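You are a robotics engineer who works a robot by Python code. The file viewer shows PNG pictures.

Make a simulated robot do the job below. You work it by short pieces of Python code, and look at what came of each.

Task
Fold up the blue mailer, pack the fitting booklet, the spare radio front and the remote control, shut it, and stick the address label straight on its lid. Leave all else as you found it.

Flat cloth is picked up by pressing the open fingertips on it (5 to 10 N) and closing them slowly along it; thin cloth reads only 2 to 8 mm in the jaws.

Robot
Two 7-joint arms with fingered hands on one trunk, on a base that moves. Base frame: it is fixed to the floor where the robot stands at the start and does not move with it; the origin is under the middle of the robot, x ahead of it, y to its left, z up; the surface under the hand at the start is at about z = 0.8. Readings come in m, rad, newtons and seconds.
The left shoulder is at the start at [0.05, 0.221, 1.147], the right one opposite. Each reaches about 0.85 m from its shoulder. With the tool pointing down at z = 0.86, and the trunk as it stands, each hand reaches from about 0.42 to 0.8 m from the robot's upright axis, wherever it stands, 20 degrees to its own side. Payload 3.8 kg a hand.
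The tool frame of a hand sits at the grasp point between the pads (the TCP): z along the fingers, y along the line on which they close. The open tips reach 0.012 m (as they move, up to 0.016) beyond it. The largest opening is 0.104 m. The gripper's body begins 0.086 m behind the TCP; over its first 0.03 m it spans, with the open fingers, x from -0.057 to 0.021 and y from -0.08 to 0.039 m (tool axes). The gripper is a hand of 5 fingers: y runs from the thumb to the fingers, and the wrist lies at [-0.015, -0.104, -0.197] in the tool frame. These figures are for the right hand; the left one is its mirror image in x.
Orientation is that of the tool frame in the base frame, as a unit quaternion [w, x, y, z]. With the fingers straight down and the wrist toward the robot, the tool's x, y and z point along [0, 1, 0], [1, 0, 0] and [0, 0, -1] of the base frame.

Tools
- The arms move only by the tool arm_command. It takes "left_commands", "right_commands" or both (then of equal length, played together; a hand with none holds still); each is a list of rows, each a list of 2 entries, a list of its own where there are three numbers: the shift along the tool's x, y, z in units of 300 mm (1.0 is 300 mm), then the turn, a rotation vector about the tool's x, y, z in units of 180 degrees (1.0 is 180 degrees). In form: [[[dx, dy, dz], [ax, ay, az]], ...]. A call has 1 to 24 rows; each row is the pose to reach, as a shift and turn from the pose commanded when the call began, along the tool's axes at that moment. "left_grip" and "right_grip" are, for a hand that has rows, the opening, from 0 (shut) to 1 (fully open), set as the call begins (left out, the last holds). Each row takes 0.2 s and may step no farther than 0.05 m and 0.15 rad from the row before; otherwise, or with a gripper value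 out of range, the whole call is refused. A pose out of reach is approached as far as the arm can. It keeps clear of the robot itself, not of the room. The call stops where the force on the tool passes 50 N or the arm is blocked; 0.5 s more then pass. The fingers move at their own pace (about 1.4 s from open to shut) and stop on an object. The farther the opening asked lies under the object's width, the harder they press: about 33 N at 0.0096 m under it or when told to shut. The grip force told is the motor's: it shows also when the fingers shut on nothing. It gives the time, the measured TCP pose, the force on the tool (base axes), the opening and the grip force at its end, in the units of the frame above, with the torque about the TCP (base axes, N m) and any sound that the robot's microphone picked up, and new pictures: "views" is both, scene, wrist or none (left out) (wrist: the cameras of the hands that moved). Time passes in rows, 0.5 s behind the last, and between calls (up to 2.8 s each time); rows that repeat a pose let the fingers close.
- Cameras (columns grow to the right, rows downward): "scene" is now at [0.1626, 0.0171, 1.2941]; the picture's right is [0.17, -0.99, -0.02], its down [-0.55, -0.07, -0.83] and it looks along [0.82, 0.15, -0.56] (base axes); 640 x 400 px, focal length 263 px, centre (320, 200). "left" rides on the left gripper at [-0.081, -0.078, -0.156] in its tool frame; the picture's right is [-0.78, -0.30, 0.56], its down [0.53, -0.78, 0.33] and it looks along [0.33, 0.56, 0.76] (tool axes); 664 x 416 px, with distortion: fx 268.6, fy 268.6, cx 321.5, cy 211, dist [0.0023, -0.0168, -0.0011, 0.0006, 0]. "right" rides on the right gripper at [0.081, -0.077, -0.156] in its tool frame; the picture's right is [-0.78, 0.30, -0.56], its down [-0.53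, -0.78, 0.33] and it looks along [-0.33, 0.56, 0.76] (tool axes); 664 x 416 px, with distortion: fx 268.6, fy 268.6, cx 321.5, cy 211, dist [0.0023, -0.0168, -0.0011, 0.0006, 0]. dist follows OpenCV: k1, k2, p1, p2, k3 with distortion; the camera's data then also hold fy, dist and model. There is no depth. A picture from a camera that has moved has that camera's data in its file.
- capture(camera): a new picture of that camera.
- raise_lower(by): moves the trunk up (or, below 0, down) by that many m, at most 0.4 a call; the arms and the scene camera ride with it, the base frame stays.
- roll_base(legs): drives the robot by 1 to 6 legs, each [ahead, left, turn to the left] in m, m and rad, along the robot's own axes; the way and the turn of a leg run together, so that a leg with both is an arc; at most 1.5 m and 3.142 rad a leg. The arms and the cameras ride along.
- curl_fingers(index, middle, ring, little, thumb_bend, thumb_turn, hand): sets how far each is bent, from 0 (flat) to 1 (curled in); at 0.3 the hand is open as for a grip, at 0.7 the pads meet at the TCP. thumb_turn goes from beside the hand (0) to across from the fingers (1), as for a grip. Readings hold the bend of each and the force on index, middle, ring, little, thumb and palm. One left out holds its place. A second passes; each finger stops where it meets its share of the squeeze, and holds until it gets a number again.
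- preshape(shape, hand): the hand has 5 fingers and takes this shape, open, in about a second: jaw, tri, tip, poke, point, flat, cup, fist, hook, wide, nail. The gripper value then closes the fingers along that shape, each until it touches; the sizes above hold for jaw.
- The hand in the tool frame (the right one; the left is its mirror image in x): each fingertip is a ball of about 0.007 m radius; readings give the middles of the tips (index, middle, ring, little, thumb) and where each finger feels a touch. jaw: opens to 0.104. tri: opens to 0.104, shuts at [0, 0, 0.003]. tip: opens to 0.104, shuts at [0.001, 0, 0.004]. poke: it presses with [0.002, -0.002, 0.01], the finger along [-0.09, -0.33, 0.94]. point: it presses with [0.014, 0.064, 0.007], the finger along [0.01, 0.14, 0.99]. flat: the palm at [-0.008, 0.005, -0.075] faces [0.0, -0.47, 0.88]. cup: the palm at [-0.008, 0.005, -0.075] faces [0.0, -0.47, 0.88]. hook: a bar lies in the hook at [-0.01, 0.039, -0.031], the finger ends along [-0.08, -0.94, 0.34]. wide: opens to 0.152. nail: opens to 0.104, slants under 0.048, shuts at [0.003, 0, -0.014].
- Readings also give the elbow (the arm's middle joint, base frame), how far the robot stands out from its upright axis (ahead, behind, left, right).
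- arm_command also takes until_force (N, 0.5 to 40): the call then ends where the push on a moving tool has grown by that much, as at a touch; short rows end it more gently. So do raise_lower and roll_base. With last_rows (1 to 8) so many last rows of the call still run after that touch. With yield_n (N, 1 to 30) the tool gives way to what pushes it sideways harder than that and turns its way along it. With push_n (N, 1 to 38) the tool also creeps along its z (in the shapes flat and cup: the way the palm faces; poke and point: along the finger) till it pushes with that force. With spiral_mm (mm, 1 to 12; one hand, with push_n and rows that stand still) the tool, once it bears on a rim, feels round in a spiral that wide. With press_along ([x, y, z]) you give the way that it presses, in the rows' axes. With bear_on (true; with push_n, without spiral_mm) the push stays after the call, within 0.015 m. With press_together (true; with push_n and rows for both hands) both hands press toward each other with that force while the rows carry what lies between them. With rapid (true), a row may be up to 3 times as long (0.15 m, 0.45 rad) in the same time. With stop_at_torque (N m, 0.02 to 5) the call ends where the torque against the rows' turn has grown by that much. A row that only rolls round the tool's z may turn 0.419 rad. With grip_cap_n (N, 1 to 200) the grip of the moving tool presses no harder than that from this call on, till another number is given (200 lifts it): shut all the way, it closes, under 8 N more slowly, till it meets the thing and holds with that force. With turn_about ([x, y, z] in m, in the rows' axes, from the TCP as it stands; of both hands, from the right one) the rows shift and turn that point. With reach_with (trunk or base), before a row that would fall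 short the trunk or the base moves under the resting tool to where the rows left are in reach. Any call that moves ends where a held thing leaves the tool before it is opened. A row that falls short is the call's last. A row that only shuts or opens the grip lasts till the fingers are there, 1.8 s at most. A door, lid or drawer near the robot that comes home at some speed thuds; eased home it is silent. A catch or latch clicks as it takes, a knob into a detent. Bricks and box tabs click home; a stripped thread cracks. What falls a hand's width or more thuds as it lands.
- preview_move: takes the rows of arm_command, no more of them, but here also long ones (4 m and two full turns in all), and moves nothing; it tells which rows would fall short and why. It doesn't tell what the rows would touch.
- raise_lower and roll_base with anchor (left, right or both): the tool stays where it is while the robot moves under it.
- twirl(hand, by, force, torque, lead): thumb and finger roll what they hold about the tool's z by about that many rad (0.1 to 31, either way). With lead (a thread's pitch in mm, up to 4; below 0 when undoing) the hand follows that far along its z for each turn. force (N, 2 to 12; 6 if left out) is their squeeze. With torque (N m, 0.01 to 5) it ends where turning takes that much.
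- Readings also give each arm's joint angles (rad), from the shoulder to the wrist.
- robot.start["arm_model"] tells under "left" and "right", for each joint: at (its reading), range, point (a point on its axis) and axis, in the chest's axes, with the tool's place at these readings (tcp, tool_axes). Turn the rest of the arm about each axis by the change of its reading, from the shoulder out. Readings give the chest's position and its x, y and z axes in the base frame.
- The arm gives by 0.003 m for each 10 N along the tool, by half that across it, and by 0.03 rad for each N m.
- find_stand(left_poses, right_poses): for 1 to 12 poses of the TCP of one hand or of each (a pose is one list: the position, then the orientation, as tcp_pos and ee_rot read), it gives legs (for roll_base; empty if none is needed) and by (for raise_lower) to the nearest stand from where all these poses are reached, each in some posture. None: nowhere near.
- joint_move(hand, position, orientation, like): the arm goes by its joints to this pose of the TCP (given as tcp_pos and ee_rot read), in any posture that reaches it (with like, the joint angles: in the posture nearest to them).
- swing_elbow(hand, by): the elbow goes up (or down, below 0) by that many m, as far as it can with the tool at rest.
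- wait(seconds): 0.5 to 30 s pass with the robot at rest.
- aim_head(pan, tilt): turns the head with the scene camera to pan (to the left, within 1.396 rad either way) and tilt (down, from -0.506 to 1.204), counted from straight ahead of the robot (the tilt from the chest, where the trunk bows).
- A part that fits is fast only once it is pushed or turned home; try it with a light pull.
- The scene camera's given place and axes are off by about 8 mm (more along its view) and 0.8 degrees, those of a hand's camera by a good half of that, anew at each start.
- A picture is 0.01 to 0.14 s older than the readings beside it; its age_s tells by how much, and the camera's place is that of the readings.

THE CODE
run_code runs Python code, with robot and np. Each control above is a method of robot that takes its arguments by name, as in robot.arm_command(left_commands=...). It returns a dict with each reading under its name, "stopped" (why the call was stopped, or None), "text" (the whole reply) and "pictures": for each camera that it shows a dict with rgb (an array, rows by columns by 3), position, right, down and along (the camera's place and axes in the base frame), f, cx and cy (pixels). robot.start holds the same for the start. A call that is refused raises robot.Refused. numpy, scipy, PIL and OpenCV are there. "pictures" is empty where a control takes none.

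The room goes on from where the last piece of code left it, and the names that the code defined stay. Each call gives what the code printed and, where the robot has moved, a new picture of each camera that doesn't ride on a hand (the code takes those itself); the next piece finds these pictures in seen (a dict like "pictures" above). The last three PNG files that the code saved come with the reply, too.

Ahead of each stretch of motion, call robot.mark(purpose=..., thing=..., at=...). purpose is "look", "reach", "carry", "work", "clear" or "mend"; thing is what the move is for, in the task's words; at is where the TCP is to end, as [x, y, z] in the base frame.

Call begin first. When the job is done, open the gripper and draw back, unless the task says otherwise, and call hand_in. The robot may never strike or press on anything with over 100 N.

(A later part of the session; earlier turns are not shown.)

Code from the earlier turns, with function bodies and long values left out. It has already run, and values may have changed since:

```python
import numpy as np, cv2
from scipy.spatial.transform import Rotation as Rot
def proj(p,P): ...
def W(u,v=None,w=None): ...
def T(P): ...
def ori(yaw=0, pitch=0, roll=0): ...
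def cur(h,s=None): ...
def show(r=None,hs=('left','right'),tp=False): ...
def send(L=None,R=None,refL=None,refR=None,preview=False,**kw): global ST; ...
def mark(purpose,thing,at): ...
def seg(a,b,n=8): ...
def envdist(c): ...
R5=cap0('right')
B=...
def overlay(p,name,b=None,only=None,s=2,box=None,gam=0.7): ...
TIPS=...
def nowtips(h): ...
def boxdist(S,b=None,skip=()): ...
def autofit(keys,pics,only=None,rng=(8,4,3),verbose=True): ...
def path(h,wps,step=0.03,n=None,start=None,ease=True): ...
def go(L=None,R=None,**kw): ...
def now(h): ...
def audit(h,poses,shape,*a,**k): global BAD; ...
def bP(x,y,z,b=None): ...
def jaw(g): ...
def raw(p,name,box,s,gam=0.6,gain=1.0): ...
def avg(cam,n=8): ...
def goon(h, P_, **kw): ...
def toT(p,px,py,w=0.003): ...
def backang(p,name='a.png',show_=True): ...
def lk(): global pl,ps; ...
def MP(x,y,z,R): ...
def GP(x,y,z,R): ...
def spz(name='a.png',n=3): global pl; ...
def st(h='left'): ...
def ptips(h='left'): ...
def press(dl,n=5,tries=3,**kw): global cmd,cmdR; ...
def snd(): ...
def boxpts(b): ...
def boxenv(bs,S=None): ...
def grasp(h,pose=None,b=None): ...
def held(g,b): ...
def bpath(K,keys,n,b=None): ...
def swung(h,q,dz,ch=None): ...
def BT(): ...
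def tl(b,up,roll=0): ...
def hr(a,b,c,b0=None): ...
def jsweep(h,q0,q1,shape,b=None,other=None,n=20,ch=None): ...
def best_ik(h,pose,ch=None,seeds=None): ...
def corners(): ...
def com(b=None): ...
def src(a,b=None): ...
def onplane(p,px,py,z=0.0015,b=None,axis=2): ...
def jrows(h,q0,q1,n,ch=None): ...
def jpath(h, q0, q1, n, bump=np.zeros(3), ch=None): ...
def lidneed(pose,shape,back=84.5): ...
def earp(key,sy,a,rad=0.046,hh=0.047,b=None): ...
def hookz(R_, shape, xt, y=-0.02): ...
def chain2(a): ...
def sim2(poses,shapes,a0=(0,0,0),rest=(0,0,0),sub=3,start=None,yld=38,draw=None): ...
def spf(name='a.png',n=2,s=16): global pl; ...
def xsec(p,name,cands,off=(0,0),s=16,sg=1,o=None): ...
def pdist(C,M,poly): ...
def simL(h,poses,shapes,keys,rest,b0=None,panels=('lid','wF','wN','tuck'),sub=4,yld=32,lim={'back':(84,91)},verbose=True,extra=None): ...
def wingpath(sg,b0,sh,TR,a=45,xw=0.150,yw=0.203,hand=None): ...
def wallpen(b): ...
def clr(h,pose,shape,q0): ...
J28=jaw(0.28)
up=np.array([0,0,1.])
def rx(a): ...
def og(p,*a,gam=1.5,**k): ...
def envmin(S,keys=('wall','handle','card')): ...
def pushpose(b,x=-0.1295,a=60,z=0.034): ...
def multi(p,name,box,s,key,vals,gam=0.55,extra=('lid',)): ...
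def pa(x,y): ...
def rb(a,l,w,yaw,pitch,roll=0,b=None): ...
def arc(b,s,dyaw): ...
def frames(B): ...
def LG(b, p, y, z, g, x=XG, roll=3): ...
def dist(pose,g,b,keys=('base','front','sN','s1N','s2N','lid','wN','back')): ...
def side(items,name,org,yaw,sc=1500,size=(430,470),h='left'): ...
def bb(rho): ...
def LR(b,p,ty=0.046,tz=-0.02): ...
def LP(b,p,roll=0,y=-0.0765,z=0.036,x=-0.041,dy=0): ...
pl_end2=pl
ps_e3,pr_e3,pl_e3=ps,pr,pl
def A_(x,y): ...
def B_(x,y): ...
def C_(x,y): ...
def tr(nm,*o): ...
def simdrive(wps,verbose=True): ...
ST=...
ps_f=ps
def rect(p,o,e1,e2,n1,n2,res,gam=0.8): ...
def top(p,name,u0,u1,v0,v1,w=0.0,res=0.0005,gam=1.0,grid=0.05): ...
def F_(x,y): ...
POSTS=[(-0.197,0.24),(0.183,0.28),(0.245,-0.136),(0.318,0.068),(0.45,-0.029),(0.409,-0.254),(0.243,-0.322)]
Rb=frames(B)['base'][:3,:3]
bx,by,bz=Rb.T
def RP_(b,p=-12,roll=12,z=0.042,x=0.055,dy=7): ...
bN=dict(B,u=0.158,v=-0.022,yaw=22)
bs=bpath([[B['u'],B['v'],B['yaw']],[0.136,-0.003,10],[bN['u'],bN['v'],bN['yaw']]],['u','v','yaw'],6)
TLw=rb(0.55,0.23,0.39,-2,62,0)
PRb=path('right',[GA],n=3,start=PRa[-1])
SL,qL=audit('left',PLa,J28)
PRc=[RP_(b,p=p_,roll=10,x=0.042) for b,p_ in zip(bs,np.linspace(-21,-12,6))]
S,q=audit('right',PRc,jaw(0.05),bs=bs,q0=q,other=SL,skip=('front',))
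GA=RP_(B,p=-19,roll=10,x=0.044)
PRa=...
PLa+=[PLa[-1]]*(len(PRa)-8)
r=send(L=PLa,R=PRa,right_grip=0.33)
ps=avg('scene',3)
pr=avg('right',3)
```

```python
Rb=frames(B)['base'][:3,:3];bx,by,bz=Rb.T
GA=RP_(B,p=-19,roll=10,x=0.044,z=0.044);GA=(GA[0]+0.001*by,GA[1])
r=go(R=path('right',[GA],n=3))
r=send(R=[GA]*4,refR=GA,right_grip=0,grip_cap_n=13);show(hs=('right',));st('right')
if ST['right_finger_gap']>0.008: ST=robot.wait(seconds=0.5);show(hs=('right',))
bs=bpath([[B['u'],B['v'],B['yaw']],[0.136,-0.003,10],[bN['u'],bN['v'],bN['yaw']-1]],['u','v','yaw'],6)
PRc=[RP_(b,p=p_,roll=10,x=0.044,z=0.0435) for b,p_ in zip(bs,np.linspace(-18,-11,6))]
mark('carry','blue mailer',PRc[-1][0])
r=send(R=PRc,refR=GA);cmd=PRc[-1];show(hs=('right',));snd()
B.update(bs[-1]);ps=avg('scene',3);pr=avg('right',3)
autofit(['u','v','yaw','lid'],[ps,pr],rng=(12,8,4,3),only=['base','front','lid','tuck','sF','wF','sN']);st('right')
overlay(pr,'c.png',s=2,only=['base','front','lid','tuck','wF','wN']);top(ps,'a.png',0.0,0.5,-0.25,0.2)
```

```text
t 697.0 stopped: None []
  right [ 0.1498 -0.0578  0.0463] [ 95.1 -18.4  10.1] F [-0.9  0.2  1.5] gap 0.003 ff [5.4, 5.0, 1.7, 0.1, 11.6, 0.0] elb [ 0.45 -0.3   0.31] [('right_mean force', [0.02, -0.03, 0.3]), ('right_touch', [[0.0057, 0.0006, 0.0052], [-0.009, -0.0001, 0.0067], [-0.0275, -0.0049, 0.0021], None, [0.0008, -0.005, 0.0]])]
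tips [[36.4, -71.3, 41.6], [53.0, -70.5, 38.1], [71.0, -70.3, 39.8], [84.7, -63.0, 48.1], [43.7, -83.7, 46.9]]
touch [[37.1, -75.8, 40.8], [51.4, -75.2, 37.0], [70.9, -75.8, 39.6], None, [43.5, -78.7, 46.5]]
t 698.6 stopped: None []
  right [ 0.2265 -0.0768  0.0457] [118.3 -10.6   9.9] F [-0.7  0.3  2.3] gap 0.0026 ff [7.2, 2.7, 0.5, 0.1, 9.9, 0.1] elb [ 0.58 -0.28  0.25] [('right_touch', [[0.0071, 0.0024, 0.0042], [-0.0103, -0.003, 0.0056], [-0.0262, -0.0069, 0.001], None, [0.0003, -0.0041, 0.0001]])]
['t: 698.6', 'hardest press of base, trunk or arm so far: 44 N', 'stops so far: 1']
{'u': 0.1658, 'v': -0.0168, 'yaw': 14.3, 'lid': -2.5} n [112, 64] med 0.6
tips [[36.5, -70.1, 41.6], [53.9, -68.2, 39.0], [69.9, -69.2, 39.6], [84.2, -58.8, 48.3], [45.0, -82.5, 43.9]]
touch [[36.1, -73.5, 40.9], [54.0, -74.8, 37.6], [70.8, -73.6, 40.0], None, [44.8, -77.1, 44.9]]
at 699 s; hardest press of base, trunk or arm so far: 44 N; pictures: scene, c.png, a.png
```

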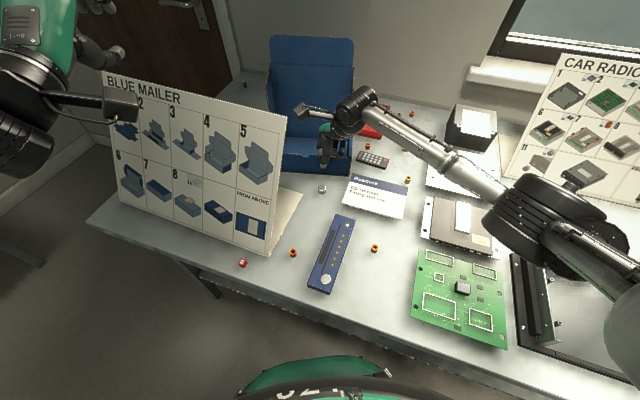

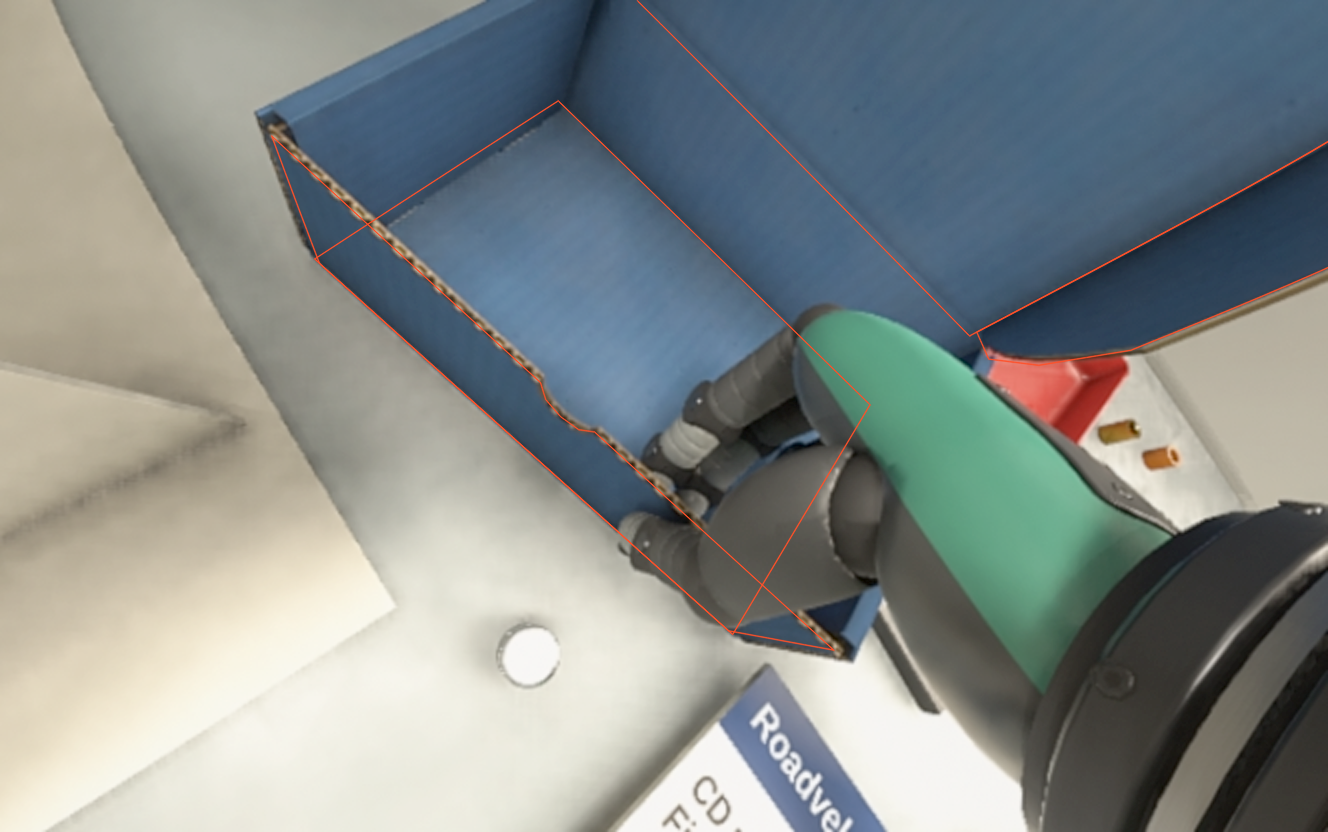

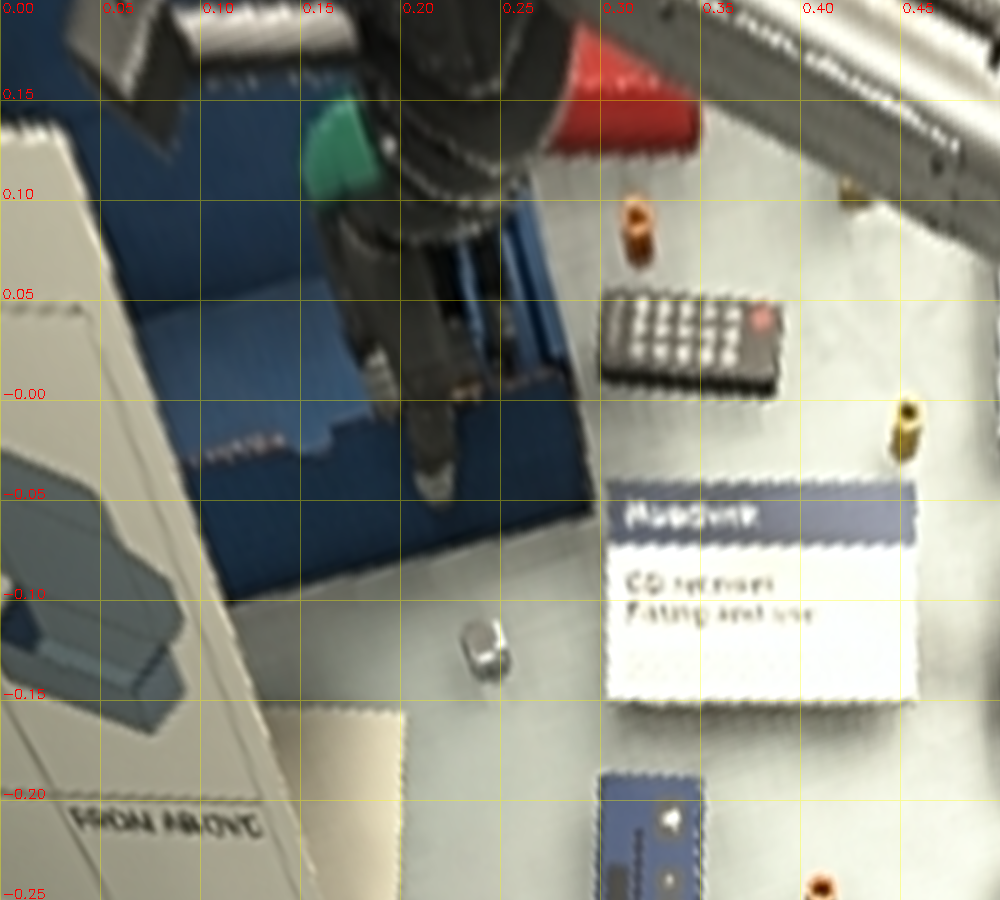

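```python
p1=cmd[0]+np.array([-0.005,0.001,0]);R1=Rot.from_euler('z',8,degrees=True).as_matrix()@cmd[1]
mark('carry','blue mailer',p1)
r=send(R=path('right',[(p1,R1)],n=3,start=cmd),refR=cmd);cmd=(p1,R1);show(hs=('right',))
B.update(yaw=22,u=0.153,v=-0.021);ps=avg('scene',3);pr=avg('right',3)
autofit(['u','v','yaw','lid'],[ps,pr],rng=(10,6,3),only=['base','front','lid','tuck','sF','wF','sN']);st('right')
Rb=frames(B)['base'][:3,:3];bx,by,bz=Rb.T;print([bP(x,y,0).round(3)[:2].tolist() for x,y in((0.12,-0.077),(0.12,0.077),(-0.12,-0.077))])
print({k:np.round(v,4).tolist() for k,v in TIPS.items()})
raw(pr,'c.png',(0,0,664,416),2,gam=0.9);pr_b=pr
```

```text
t 699.4 stopped: None []
  right [ 0.2214 -0.0751  0.0439] [126.  -10.5   9.6] F [1.5 1.  4.2] gap 0.0019 ff [9.6, 1.3, 0.0, 0.1, 11.0, 0.0] elb [ 0.58 -0.28  0.26] [('right_touch', [[0.0079, 0.0023, 0.0056], [-0.0095, -0.0036, 0.0032], None, None, [-0.0004, -0.0049, 0.0007]])]
{'u': 0.1613, 'v': -0.0149, 'yaw': 15.1, 'lid': -2.6} n [108, 59] med 0.65
tips [[34.6, -71.7, 39.8], [51.7, -70.2, 37.7], [67.6, -65.2, 38.5], [80.5, -54.8, 46.7], [44.8, -84.5, 42.5]]
touch [[33.8, -75.8, 37.9], [52.2, -74.5, 38.4], None, None, [44.6, -78.3, 42.5]]
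[[0.297, -0.058], [0.257, 0.091], [0.065, -0.12]]
{'jaw': [[0.006, 0.059, 0.003], [-0.011, 0.059, 0.004], [-0.028, 0.06, 0.0], [-0.043, 0.057, -0.019], [0.0, -0.06, 0.002]], 'shut': [[0.006, 0.0125, 0.004], [-0.011, 0.0125, 0.004], [-0.027, 0.0125, 0.0], [-0.042, 0.015, -0.012], [0.0, -0.0125, 0.003]], 'point': [[0.014, 0.064, 0.0], [-0.0095, -0.0087, -0.0544], [-0.0255, -0.0103, -0.0568], [-0.0371, -0.0102, -0.0628], [0.0194, 0.0332, -0.0273]], 'prong': [[0.011, 0.0959, -0.0236], [-0.0113, 0.1054, -0.019], [-0.0319, 0.0965, -0.0248], [-0.0539, 0.0784, -0.0382], [0.0038, -0.0108, 0.005]], 'sh0': [[0.006, 0.0075, 0.004], [-0.011, 0.0075, 0.004], [-0.027, 0.0075, 0.0], [-0.042, 0.01, -0.012], [0.0, -0.0085, 0.003]]}
at 699 s; hardest press of base, trunk or arm so far: 44 N; pictures: scene, c.png
```

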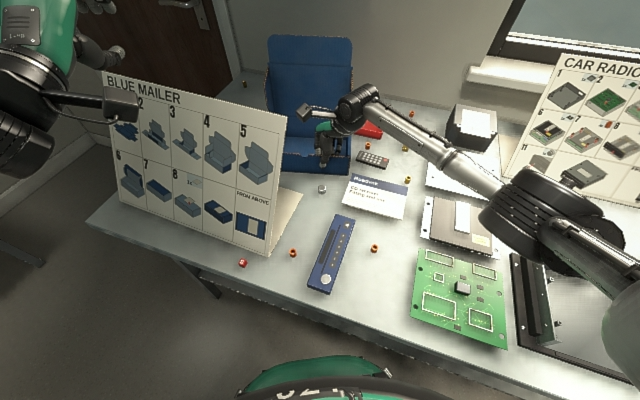

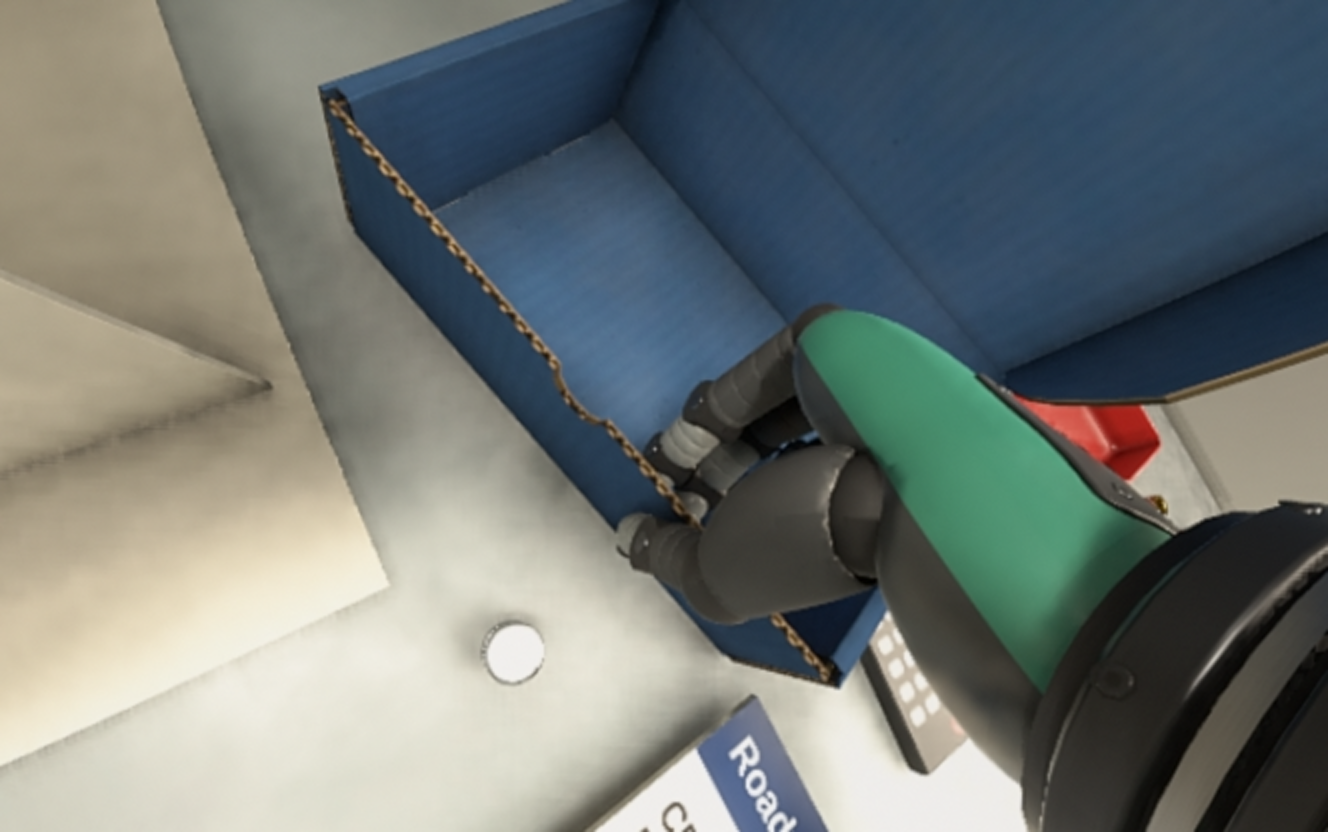

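```python
p1=cmd[0]+0.0045*up
r=send(R=[(p1,cmd[1])]*2,refR=cmd);cmd=(p1,cmd[1]);show(hs=('right',))
B.update(yaw=21,u=0.154,v=-0.02);ps=avg('scene',3);pr=avg('right',3)
autofit(['u','v','yaw','lid'],[ps,pr],rng=(14,10,6,3),only=['base','front','lid','tuck','sF','wF','sN']);st('right')
Rb=frames(B)['base'][:3,:3];bx,by,bz=Rb.T;print([bP(x,y,0).round(3)[:2].tolist() for x,y in((0.12,-0.077),(0.12,0.077),(-0.12,-0.077))])
overlay(pr,'c.png',s=2,only=['base','front','lid','tuck','wF','wN']);pr_b=pr
```

```text
t 700.1 stopped: None []
  right [ 0.2208 -0.0747  0.0474] [126.  -10.5   9.6] F [-0.2  0.1 -0.8] gap 0.0024 ff [7.4, 2.4, 0.2, 0.0, 9.8, 0.0] elb [ 0.58 -0.28  0.26] [('right_touch', [[0.0067, 0.0017, 0.0048], [-0.01, -0.0015, 0.0043], [-0.0261, -0.0067, 0.0002], None, [-0.0006, -0.0044, 0.0009]])]
{'u': 0.1527, 'v': -0.0221, 'yaw': 21.2, 'lid': -3.2} n [116, 68] med 0.76
tips [[36.9, -70.7, 43.3], [53.3, -69.1, 40.6], [70.4, -67.8, 42.0], [84.4, -58.9, 50.2], [45.4, -82.7, 45.5]]
touch [[37.1, -74.8, 42.1], [53.9, -73.5, 40.3], [71.2, -73.5, 42.6], None, [46.2, -77.9, 45.7]]
[[0.292, -0.05], [0.237, 0.093], [0.069, -0.137]]
at 700 s; hardest press of base, trunk or arm so far: 44 N; pictures: scene, c.png
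```

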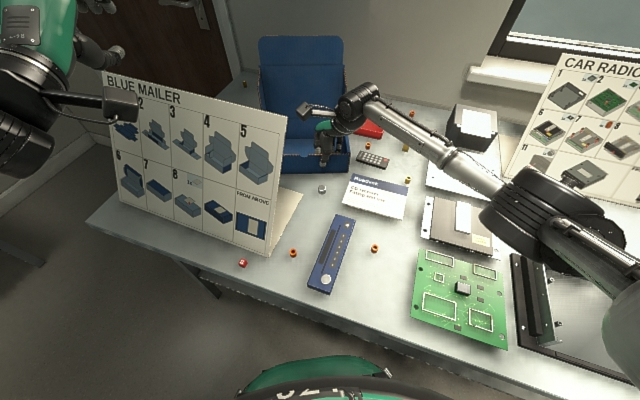

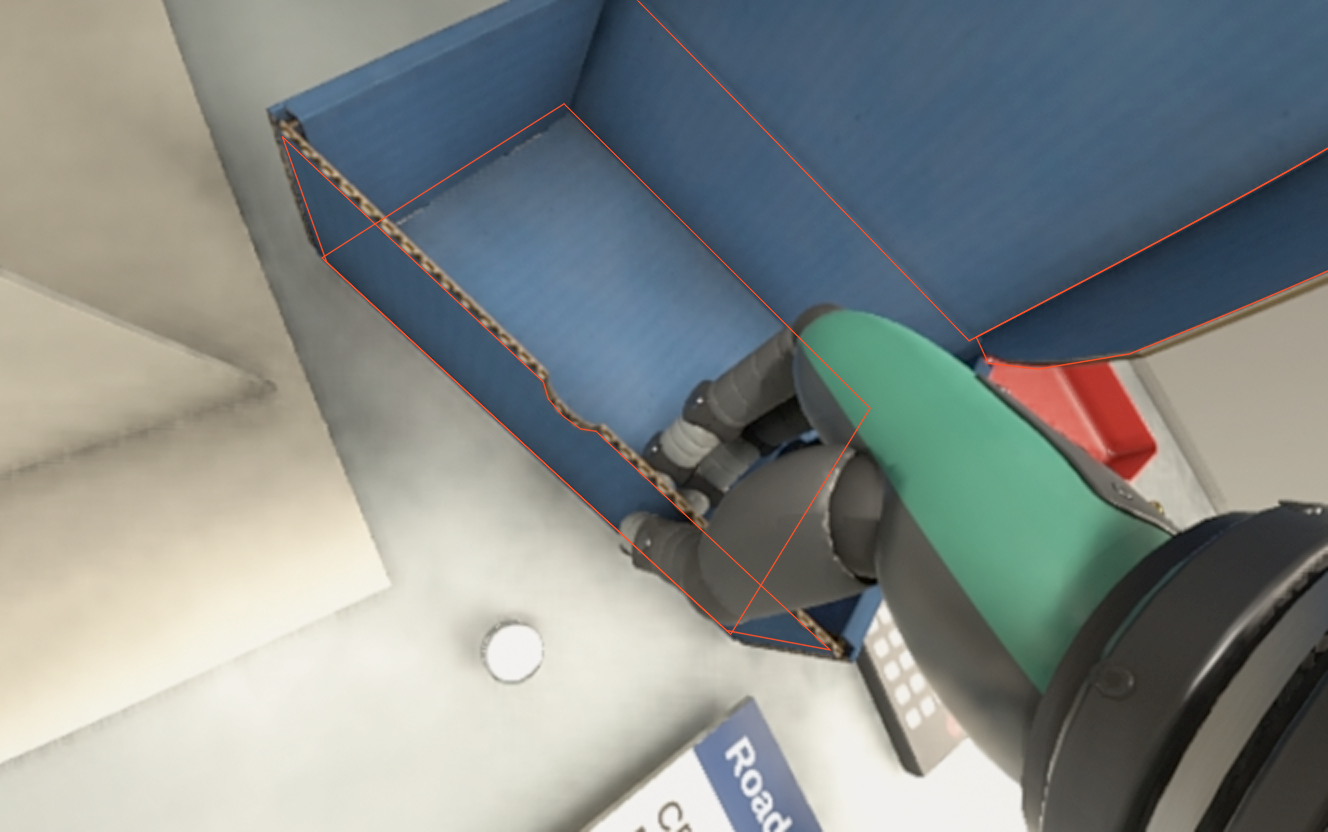

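```python
p0,R0=cur('right');BK=np.array([0.3805,-0.1155,0.019]);RBk=ori(90,0,3)
pre=(BK+np.array([-0.004,0,0.065]),RBk)
P_=[(p0-0.001*up,R0)]*3+path('right',[(p0+0.05*up,R0),(np.array([0.29,-0.095,0.112]),ori(110,-6,7)),pre],step=0.036,start=(p0,R0))
S,q=audit('right',P_[3:],jaw(0.36),other=now('left'),lim=0.025);assert not BAD;print(len(P_))
mark('reach','fitting booklet',BK)
r=send(R=P_,right_grip=0.36,grip_cap_n=40);assert not r['stopped']
ST=robot.preshape(shape='wide',hand='right');show(hs=('right',));print(np.round(ST['right_fingertips'],4).tolist(),ST['right_bend'])
ps=avg('scene',3);pr=avg('right',6)
autofit(['u','v','yaw','lid'],[ps,pr],rng=(6,3),only=['base','front','lid','tuck','sF','wF','sN'])
raw(pr,'c.png',(0,0,664,416),2,gam=1.0)
```

```text
right err 0.000 {'front': (0.014, 'thumbtip', 0), 's1F': (0.024, 'f3tip', 0), 's2F': (0.024, 'f3tip', 0), 'card': (0.021, 'cam', 2)} min|j6| 1.18 limit j6 0.49 q [ 0.75  0.82 -0.94  1.97  0.38 -1.52  1.38]
11
t 703.6 stopped: None []
  right [ 0.377  -0.1149  0.0845] [90.4 -0.2  3. ] F [ 0.1  0.3 -0.5] gap 0.1478 ff [0.0, 0.1, 0.0, 0.0, 0.0, 0.0] elb [ 0.72 -0.3   0.26] []
[[0.0061, 0.0815, -0.0144], [-0.0114, 0.08, -0.0105], [-0.0284, 0.081, -0.0137], [-0.0451, 0.0718, -0.0316], [-0.0023, -0.0819, -0.0127]] [0.15, 0.18, 0.15, 0.09, 0.0, 1.0]
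{'u': 0.156, 'v': -0.0223, 'yaw': 21.2, 'lid': -2.5} n [135, 84] med 0.79
at 704 s; hardest press of base, trunk or arm so far: 44 N; pictures: scene, c.png
```

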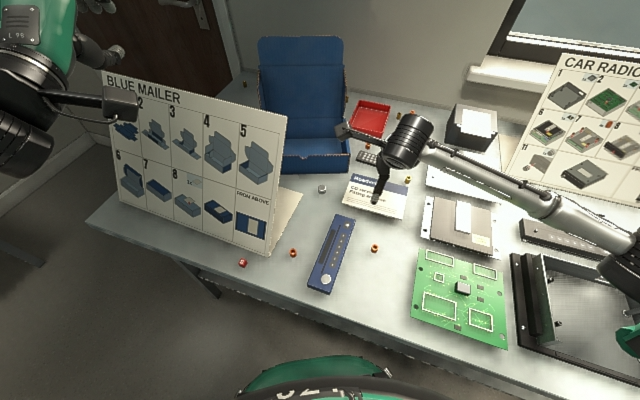

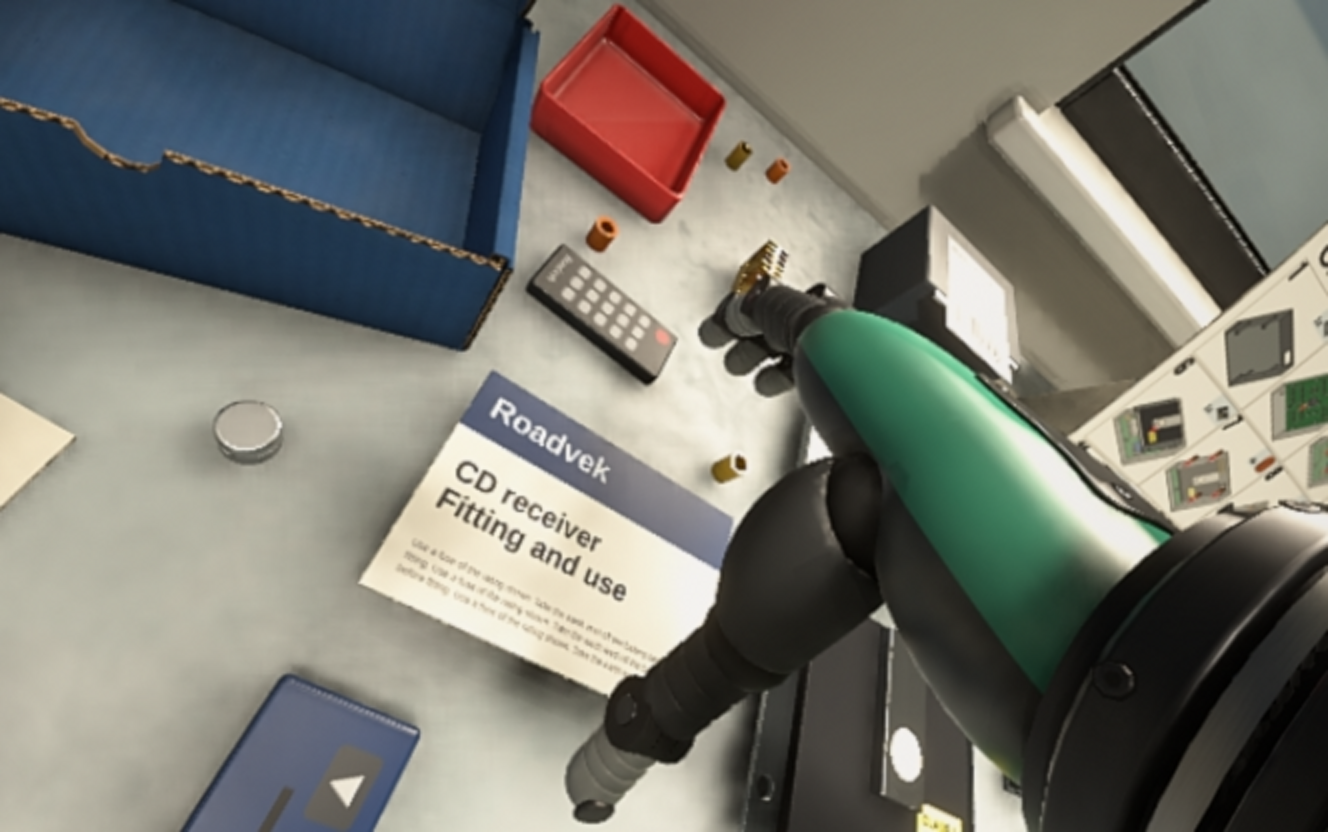

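```python
pr_k=pr
def R_(x,y): return (pr_k,x/2-0.25,y/2-0.25)
tr('book RL',R_(494,371),F_(315,258),C_(622,360));tr('book FL',R_(361,581),F_(251,433),A_(942,402));tr('book RR',R_(733,519),F_(650,342),A_(522,193))
print([toT(*R_(x,y),0.0215)[:2].round(4).tolist() for x,y in((494,371),(361,581),(733,519),(600,692))])
print('shadow',[toT(*R_(x,y),0.0)[:2].round(4).tolist() for x,y in((510,660),(580,695))])
tr('remote red',R_(663,339),F_(512,180),C_(477,15))
print('remote top',[toT(*R_(x,y),0.011)[:2].round(4).tolist() for x,y in((565,245),(531,281),(655,374),(677,336))],'base',[toT(*R_(x,y),0.0)[:2].round(4).tolist() for x,y in((528,292),(649,384))])
print('radio top',[toT(*R_(x,y),0.017)[:2].round(4).tolist() for x,y in((286,674),(420,731),(183,830),(362,830))])
raw(pr,'a.png',(170,270,370,380),6,gam=0.6);raw(ps_f,'b.png',(335,165,415,230),14,gam=1.0)
for p_n in ('Lc','R5','pl_h'):
    p=globals()[p_n];print(p_n,proj(p,W(np.array([0.306,-0.115,0.01]))))
p=R5;c=proj(p,W(np.array([0.34,-0.115,0.01])))[0].astype(int);raw(p,'c.png',(c[0]-50,c[1]-35,c[0]+50,c[1]+35),10,gam=1.2)
```

```text
book RL [ 0.3076 -0.0636  0.0231] [0.9, 0.4, 0.9]
book FL [ 0.307  -0.1665  0.0218] [1.3, 0.9, 2.1]
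book RR [ 0.454  -0.0629  0.0219] [0.7, 0.7, 0.6]
[[0.3083, -0.0631], [0.3079, -0.1664], [0.4541, -0.0635], [0.4109, -0.1674]]
shadow [[0.3766, -0.1675], [0.4125, -0.1689]]
remote red [0.3808 0.0235 0.0142] [0.8, 0.4, 0.5]
remote top [[0.3048, 0.0413], [0.3, 0.0038], [0.3857, -0.0011], [0.3899, 0.0344]] base [[0.3017, 0.0055], [0.3884, -0.0008]]
radio top [[0.3033, -0.2005], [0.3515, -0.2018], [0.3017, -0.2459], [0.3484, -0.2325]]
Lc [[528.52573194 201.66409719]]
R5 [[355.55965356 200.52936088]]
pl_h [[431.52407824 140.00869044]]
at 704 s; hardest press of base, trunk or arm so far: 44 N; pictures: a.png, b.png, c.png
```

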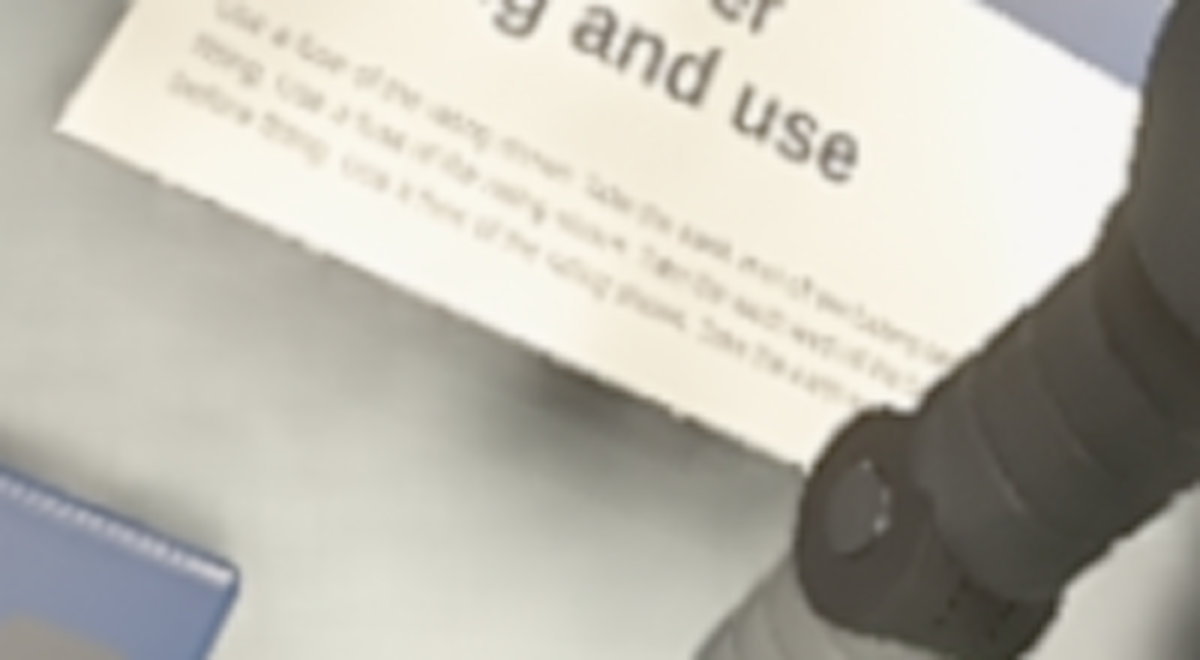

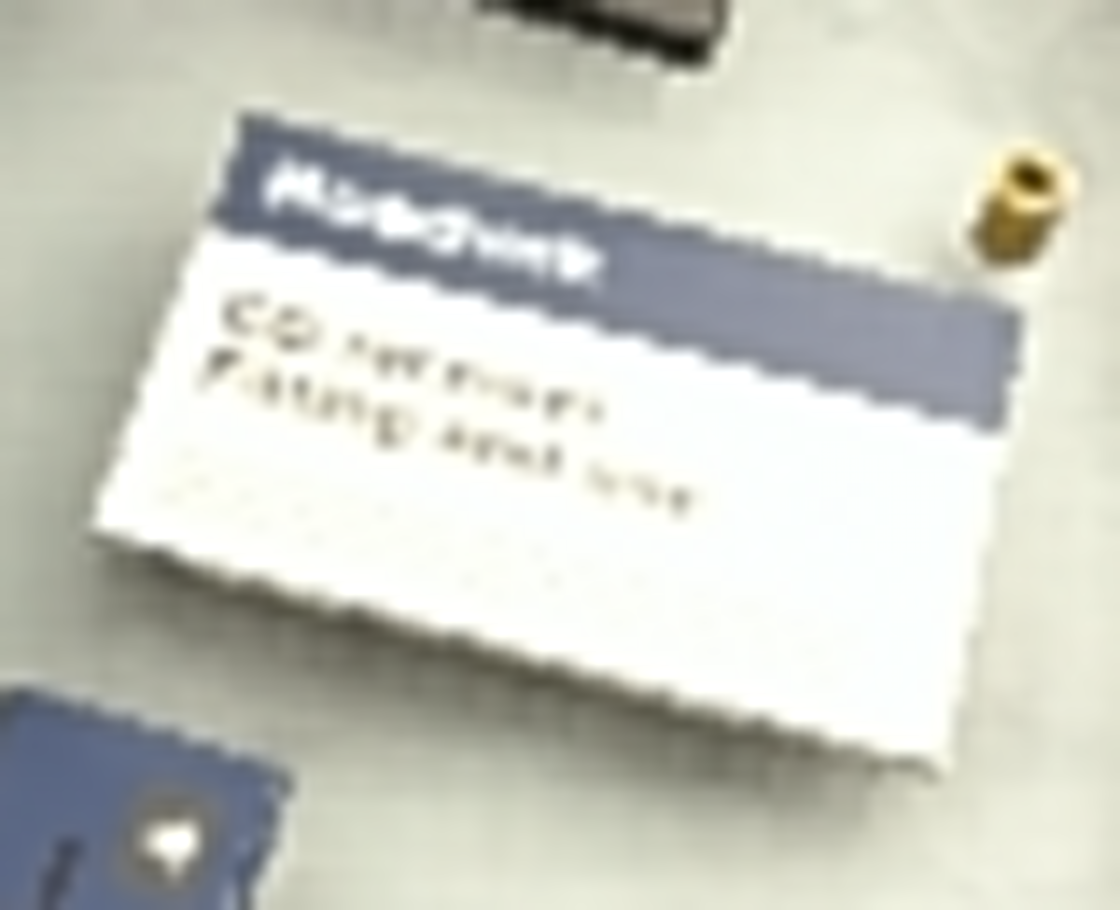

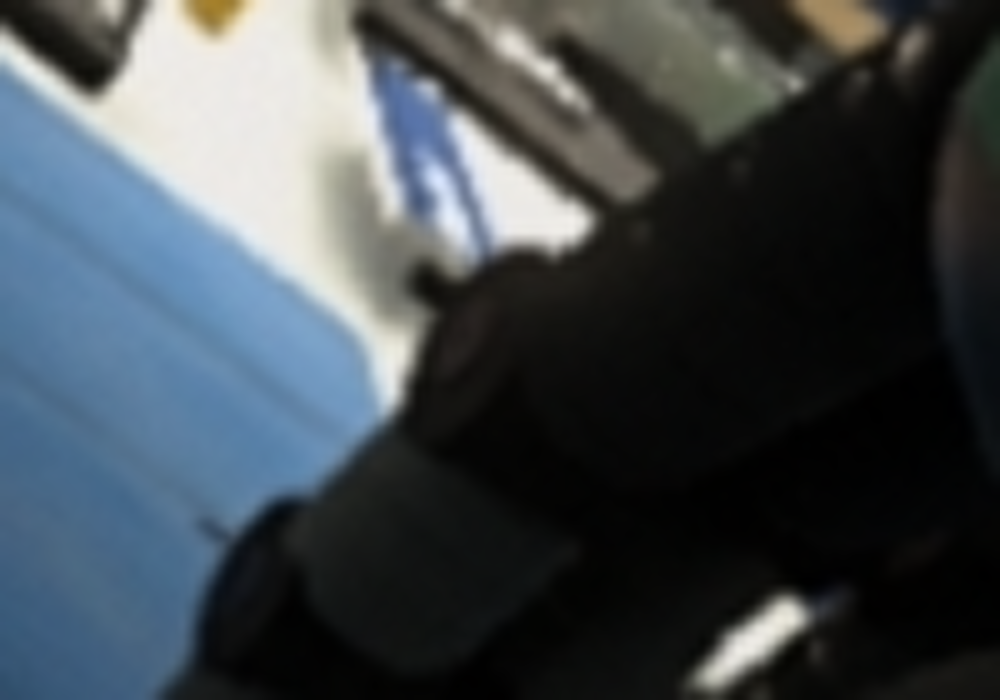

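```python
GK=(np.array([0.378,-0.1152,0.0195]),RBk)
mark('reach','fitting booklet',GK[0])
r=go(R=path('right',[GK],n=4),right_grip=0.83);show(hs=('right',));print(np.round(ST['right_fingertips'],4).tolist())
r=send(R=[GK]*3,refR=GK,right_grip=0.55,grip_cap_n=12);cmd=GK;show(hs=('right',),tp=True);snd()
pr=avg('right',2);raw(pr,'c.png',(0,0,664,416),2,gam=1.0)
```

```text
t 704.9 stopped: None []
  right [ 0.3792 -0.1158  0.0204] [89.9 -0.5  3. ] F [ 0.   0.1 -0.3] gap 0.1272 ff [0.0, 0.0, 0.0, 0.0, 0.0, 0.1] elb [ 0.72 -0.31  0.24] []
[[0.0058, 0.066, -0.0035], [-0.0111, 0.0681, -0.0017], [-0.0271, 0.071, -0.0073], [-0.0427, 0.0676, -0.027], [0.0008, -0.0662, -0.003]]
t 706.4 stopped: None []
  right [ 0.3787 -0.1148  0.0208] [89.9 -0.5  3. ] F [-0.   0.4  1.8] gap 0.1004 ff [6.2, 2.1, 2.8, 0.0, 10.7, 0.0] elb [ 0.72 -0.31  0.24] [('right_mean force', [-0.09, 0.22, 1.15]), ('right_touch', [[0.0052, 0.0518, -0.0009], [-0.0117, 0.0524, 0.0027], [-0.0281, 0.0516, -0.0004], None, [0.0003, -0.0534, 0.0015]])]
   tips [[0.3723, -0.057, 0.0181], [0.3893, -0.0584, 0.0154], [0.4069, -0.0567, 0.0185], [0.4215, -0.066, 0.0334], [0.3784, -0.1736, 0.0196]] bend [0.31, 0.31, 0.32, 0.38, 0.2, 0.97]
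['t: 706.4', 'hardest press of base, trunk or arm so far: 44 N', 'stops so far: 1']
at 706 s; hardest press of base, trunk or arm so far: 44 N; pictures: scene, c.png
```

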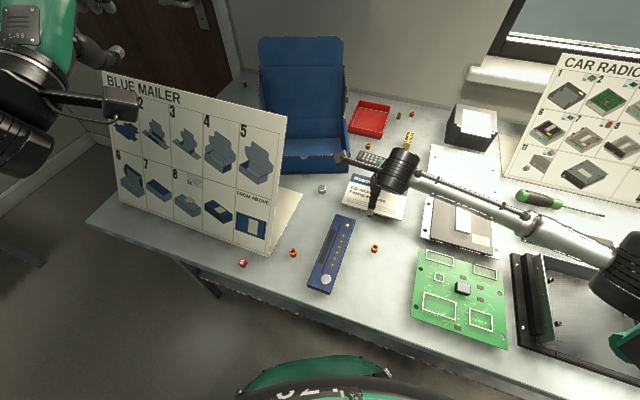

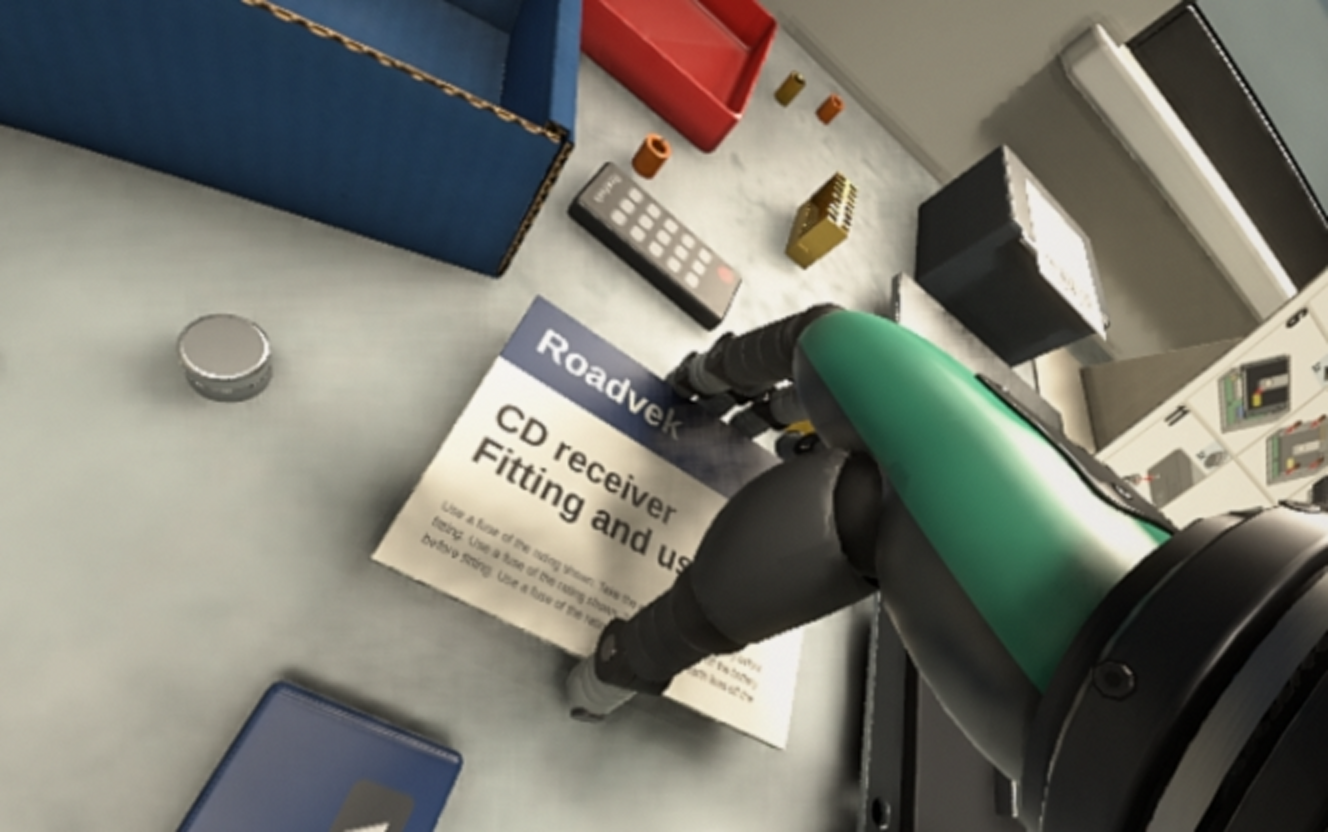

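```python
Rb=frames(B)['base'][:3,:3];bx,by,bz=Rb.T;B.update(u=0.155)
def objdist(poses,loc,bs=None):
    w={}
    for i,(p,R) in enumerate(poses):
        S=[(p+R@c,0.001,'obj') for c in loc];D=boxdist(S,bs or B,())
        for c,r_,n in S:
            e=envdist(c);e['post']=min(np.linalg.norm([c[0]-a,c[1]-b_,max(0,c[2]-0.022)]) for a,b_ in POSTS)-0.008
            for k in('card','post'):
                if k not in D or e[k]<D[k][0]: D[k]=(round(float(e[k]),3),n)
        for k,v in D.items():
            if k not in w or v[0]<w[k][0]: w[k]=(v[0],i)
    print('obj',{k:v for k,v in w.items() if v[0]<0.03})
def boxloc(pose,c,half,yaw):
    Rz=Rot.from_euler('z',yaw,degrees=True).as_matrix();pts=[]
    for sz in(-1,1):
        cs=[np.array([sx*half[0],sy*half[1],sz*half[2]]) for sx,sy in((-1,-1),(1,-1),(1,1),(-1,1),(-1,-1))]
        for a,b_ in zip(cs,cs[1:]): pts+=list(seg(a,b_,10))
    return [pose[1].T@(np.array(c)+Rz@q-pose[0]) for q in pts]
locK=boxloc(cur('right'),(0.381,-0.1152,0.019),(0.074,0.0525,0.003),0);JW=nowtips('right')
RK=ori(90+B['yaw'],0,3);p0=GK[0]
PK=path('right',[(p0+np.array([0.002,0,0.06]),RBk),(np.array([0.34,-0.085,0.135]),ori(97,0,3)),(bP(0.10,-0.066,0.15),ori(105,0,3)),(bP(0.025,-0.042,0.143),RK),(bP(-0.002,-0.008,0.11),RK),(bP(-0.003,-0.002,0.088),RK)],step=0.036,start=GK)
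PK2=path('right',[(bP(-0.003,-0.001,0.0165),RK)],n=5,start=PK[-1])
print(len(PK));S,q=audit('right',PK+PK2,JW,other=now('left'),lim=0.03);objdist(PK+PK2,locK);send(R=PK+PK2,refR=cmd,preview=True)
```

```text
12
right err 0.000 {'base': (0.003, 'f1tip', 16), 'front': (-0.003, 'thumb', 15), 'wF': (0.019, 'f2tip', 7), 'card': (0.013, 'wrist', 10), 'table': (0.006, 'f1tip', 16), 'post': (0.041, 'f2tip', 0), 'back': (0.007, 'f0', 16), 'lid': (0.011, 'f0', 13)} min|j6| 0.90 limit j2 0.42 q [ 1.13  0.02 -1.09  0.65  0.47 -0.9   0.84]
obj {'base': (0.009, 16), 'front': (0.019, 0), 'eFF': (0.019, 0), 'sF': (0.019, 0), 's1F': (0.022, 1), 's2F': (0.025, 1), 'wF': (0.017, 8), 'post': (0.029, 0), 'back': (0.022, 16), 'lid': (0.027, 12)}
every row is in reach
right fingertips at the last pose, as now bent (base frame): [[0.818, -0.043, 0.815], [0.834, -0.047, 0.813], [0.851, -0.05, 0.816], [0.865, -0.06, 0.83], [0.804, -0.159, 0.816]]
at 706 s; hardest press of base, trunk or arm so far: 44 N; pictures: scene
```

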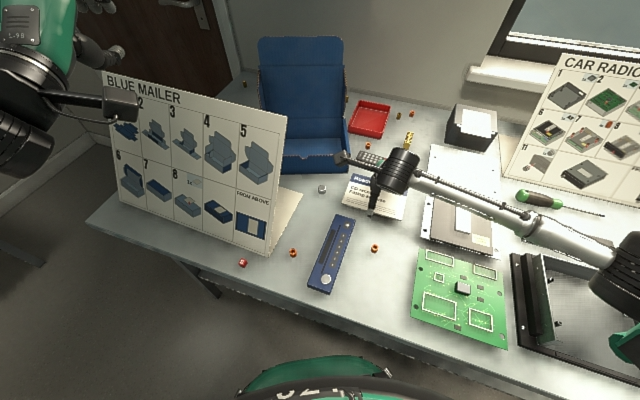

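```python
RK=ori(90+B['yaw'],-3,4)
PK=path('right',[(p0+np.array([0.002,0,0.06]),RBk),(np.array([0.34,-0.085,0.135]),ori(97,-2,5)),(bP(0.10,-0.066,0.15),ori(105,-5,7)),(bP(0.028,-0.042,0.143),ori(111,-6,7)),(bP(0.008,-0.010,0.11),ori(111,-5,6)),(bP(0.006,-0.002,0.09),RK)],step=0.036,start=GK)
PK2=path('right',[(bP(0.006,-0.001,0.018),RK)],n=5,start=PK[-1])
S,q=audit('right',PK+PK2,JW,other=now('left'),lim=0.03);objdist(PK+PK2,locK);assert not BAD
mark('carry','fitting booklet',PK2[-1][0])
r=send(R=PK,refR=cmd);cmd=PK[-1];show(hs=('right',));snd()
ps=avg('scene',3);pr=avg('right',3)
autofit(['u','v','yaw','lid'],[ps,pr],rng=(6,3),only=['base','front','lid','tuck','sF','wF','sN']);st('right')
overlay(pr,'c.png',s=2,only=['base','front','lid','tuck','wF','wN']);raw(ps,'a.png',(240,20,480,300),4,gam=0.9)
```

```text
right err 0.000 {'base': (0.001, 'f1tip', 15), 'front': (-0.002, 'thumb', 13), 'wF': (0.022, 'f2tip', 6), 'card': (0.031, 'wrist', 10), 'table': (0.004, 'f1tip', 15), 'post': (0.042, 'f2tip', 0), 'back': (0.007, 'f0', 14), 'lid': (0.011, 'f0', 12)} min|j6| 0.91 limit j2 0.42 q [ 1.15  0.02 -1.07  0.61  0.55 -0.91  0.77]
obj {'base': (0.007, 15), 'front': (0.018, 15), 'eFF': (0.019, 0), 'sF': (0.019, 0), 's1F': (0.022, 1), 's2F': (0.025, 1), 'wF': (0.015, 8), 'back': (0.022, 15), 'lid': (0.027, 11)}
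t 707.4 stopped: stopped in row 3 (right hand): the held thing left the tool; the commanded pose is now the measured one []
  right [ 0.3793 -0.114   0.0614] [90.  -0.2  3.3] F [ 0.4 -0.7  0. ] gap 0.0868 ff [0.0, 0.0, 0.1, 0.1, 0.1, 0.0] elb [ 0.72 -0.31  0.26] []
['t: 707.4', 'hardest press of base, trunk or arm so far: 44 N', 'stops so far: 1', 'stopped in row 3 (right hand): the held thing left the tool; the commanded pose is now the measured one']
{'u': 0.1565, 'v': -0.0222, 'yaw': 21.3, 'lid': -2.6} n [131, 69] med 0.73
tips [[186.3, -118.1, 56.2], [201.7, -124.1, 55.1], [216.6, -130.7, 58.6], [232.6, -136.1, 71.9], [157.1, -211.6, 56.8]]
touch []
at 707 s; hardest press of base, trunk or arm so far: 44 N; pictures: scene, c.png, a.png
```

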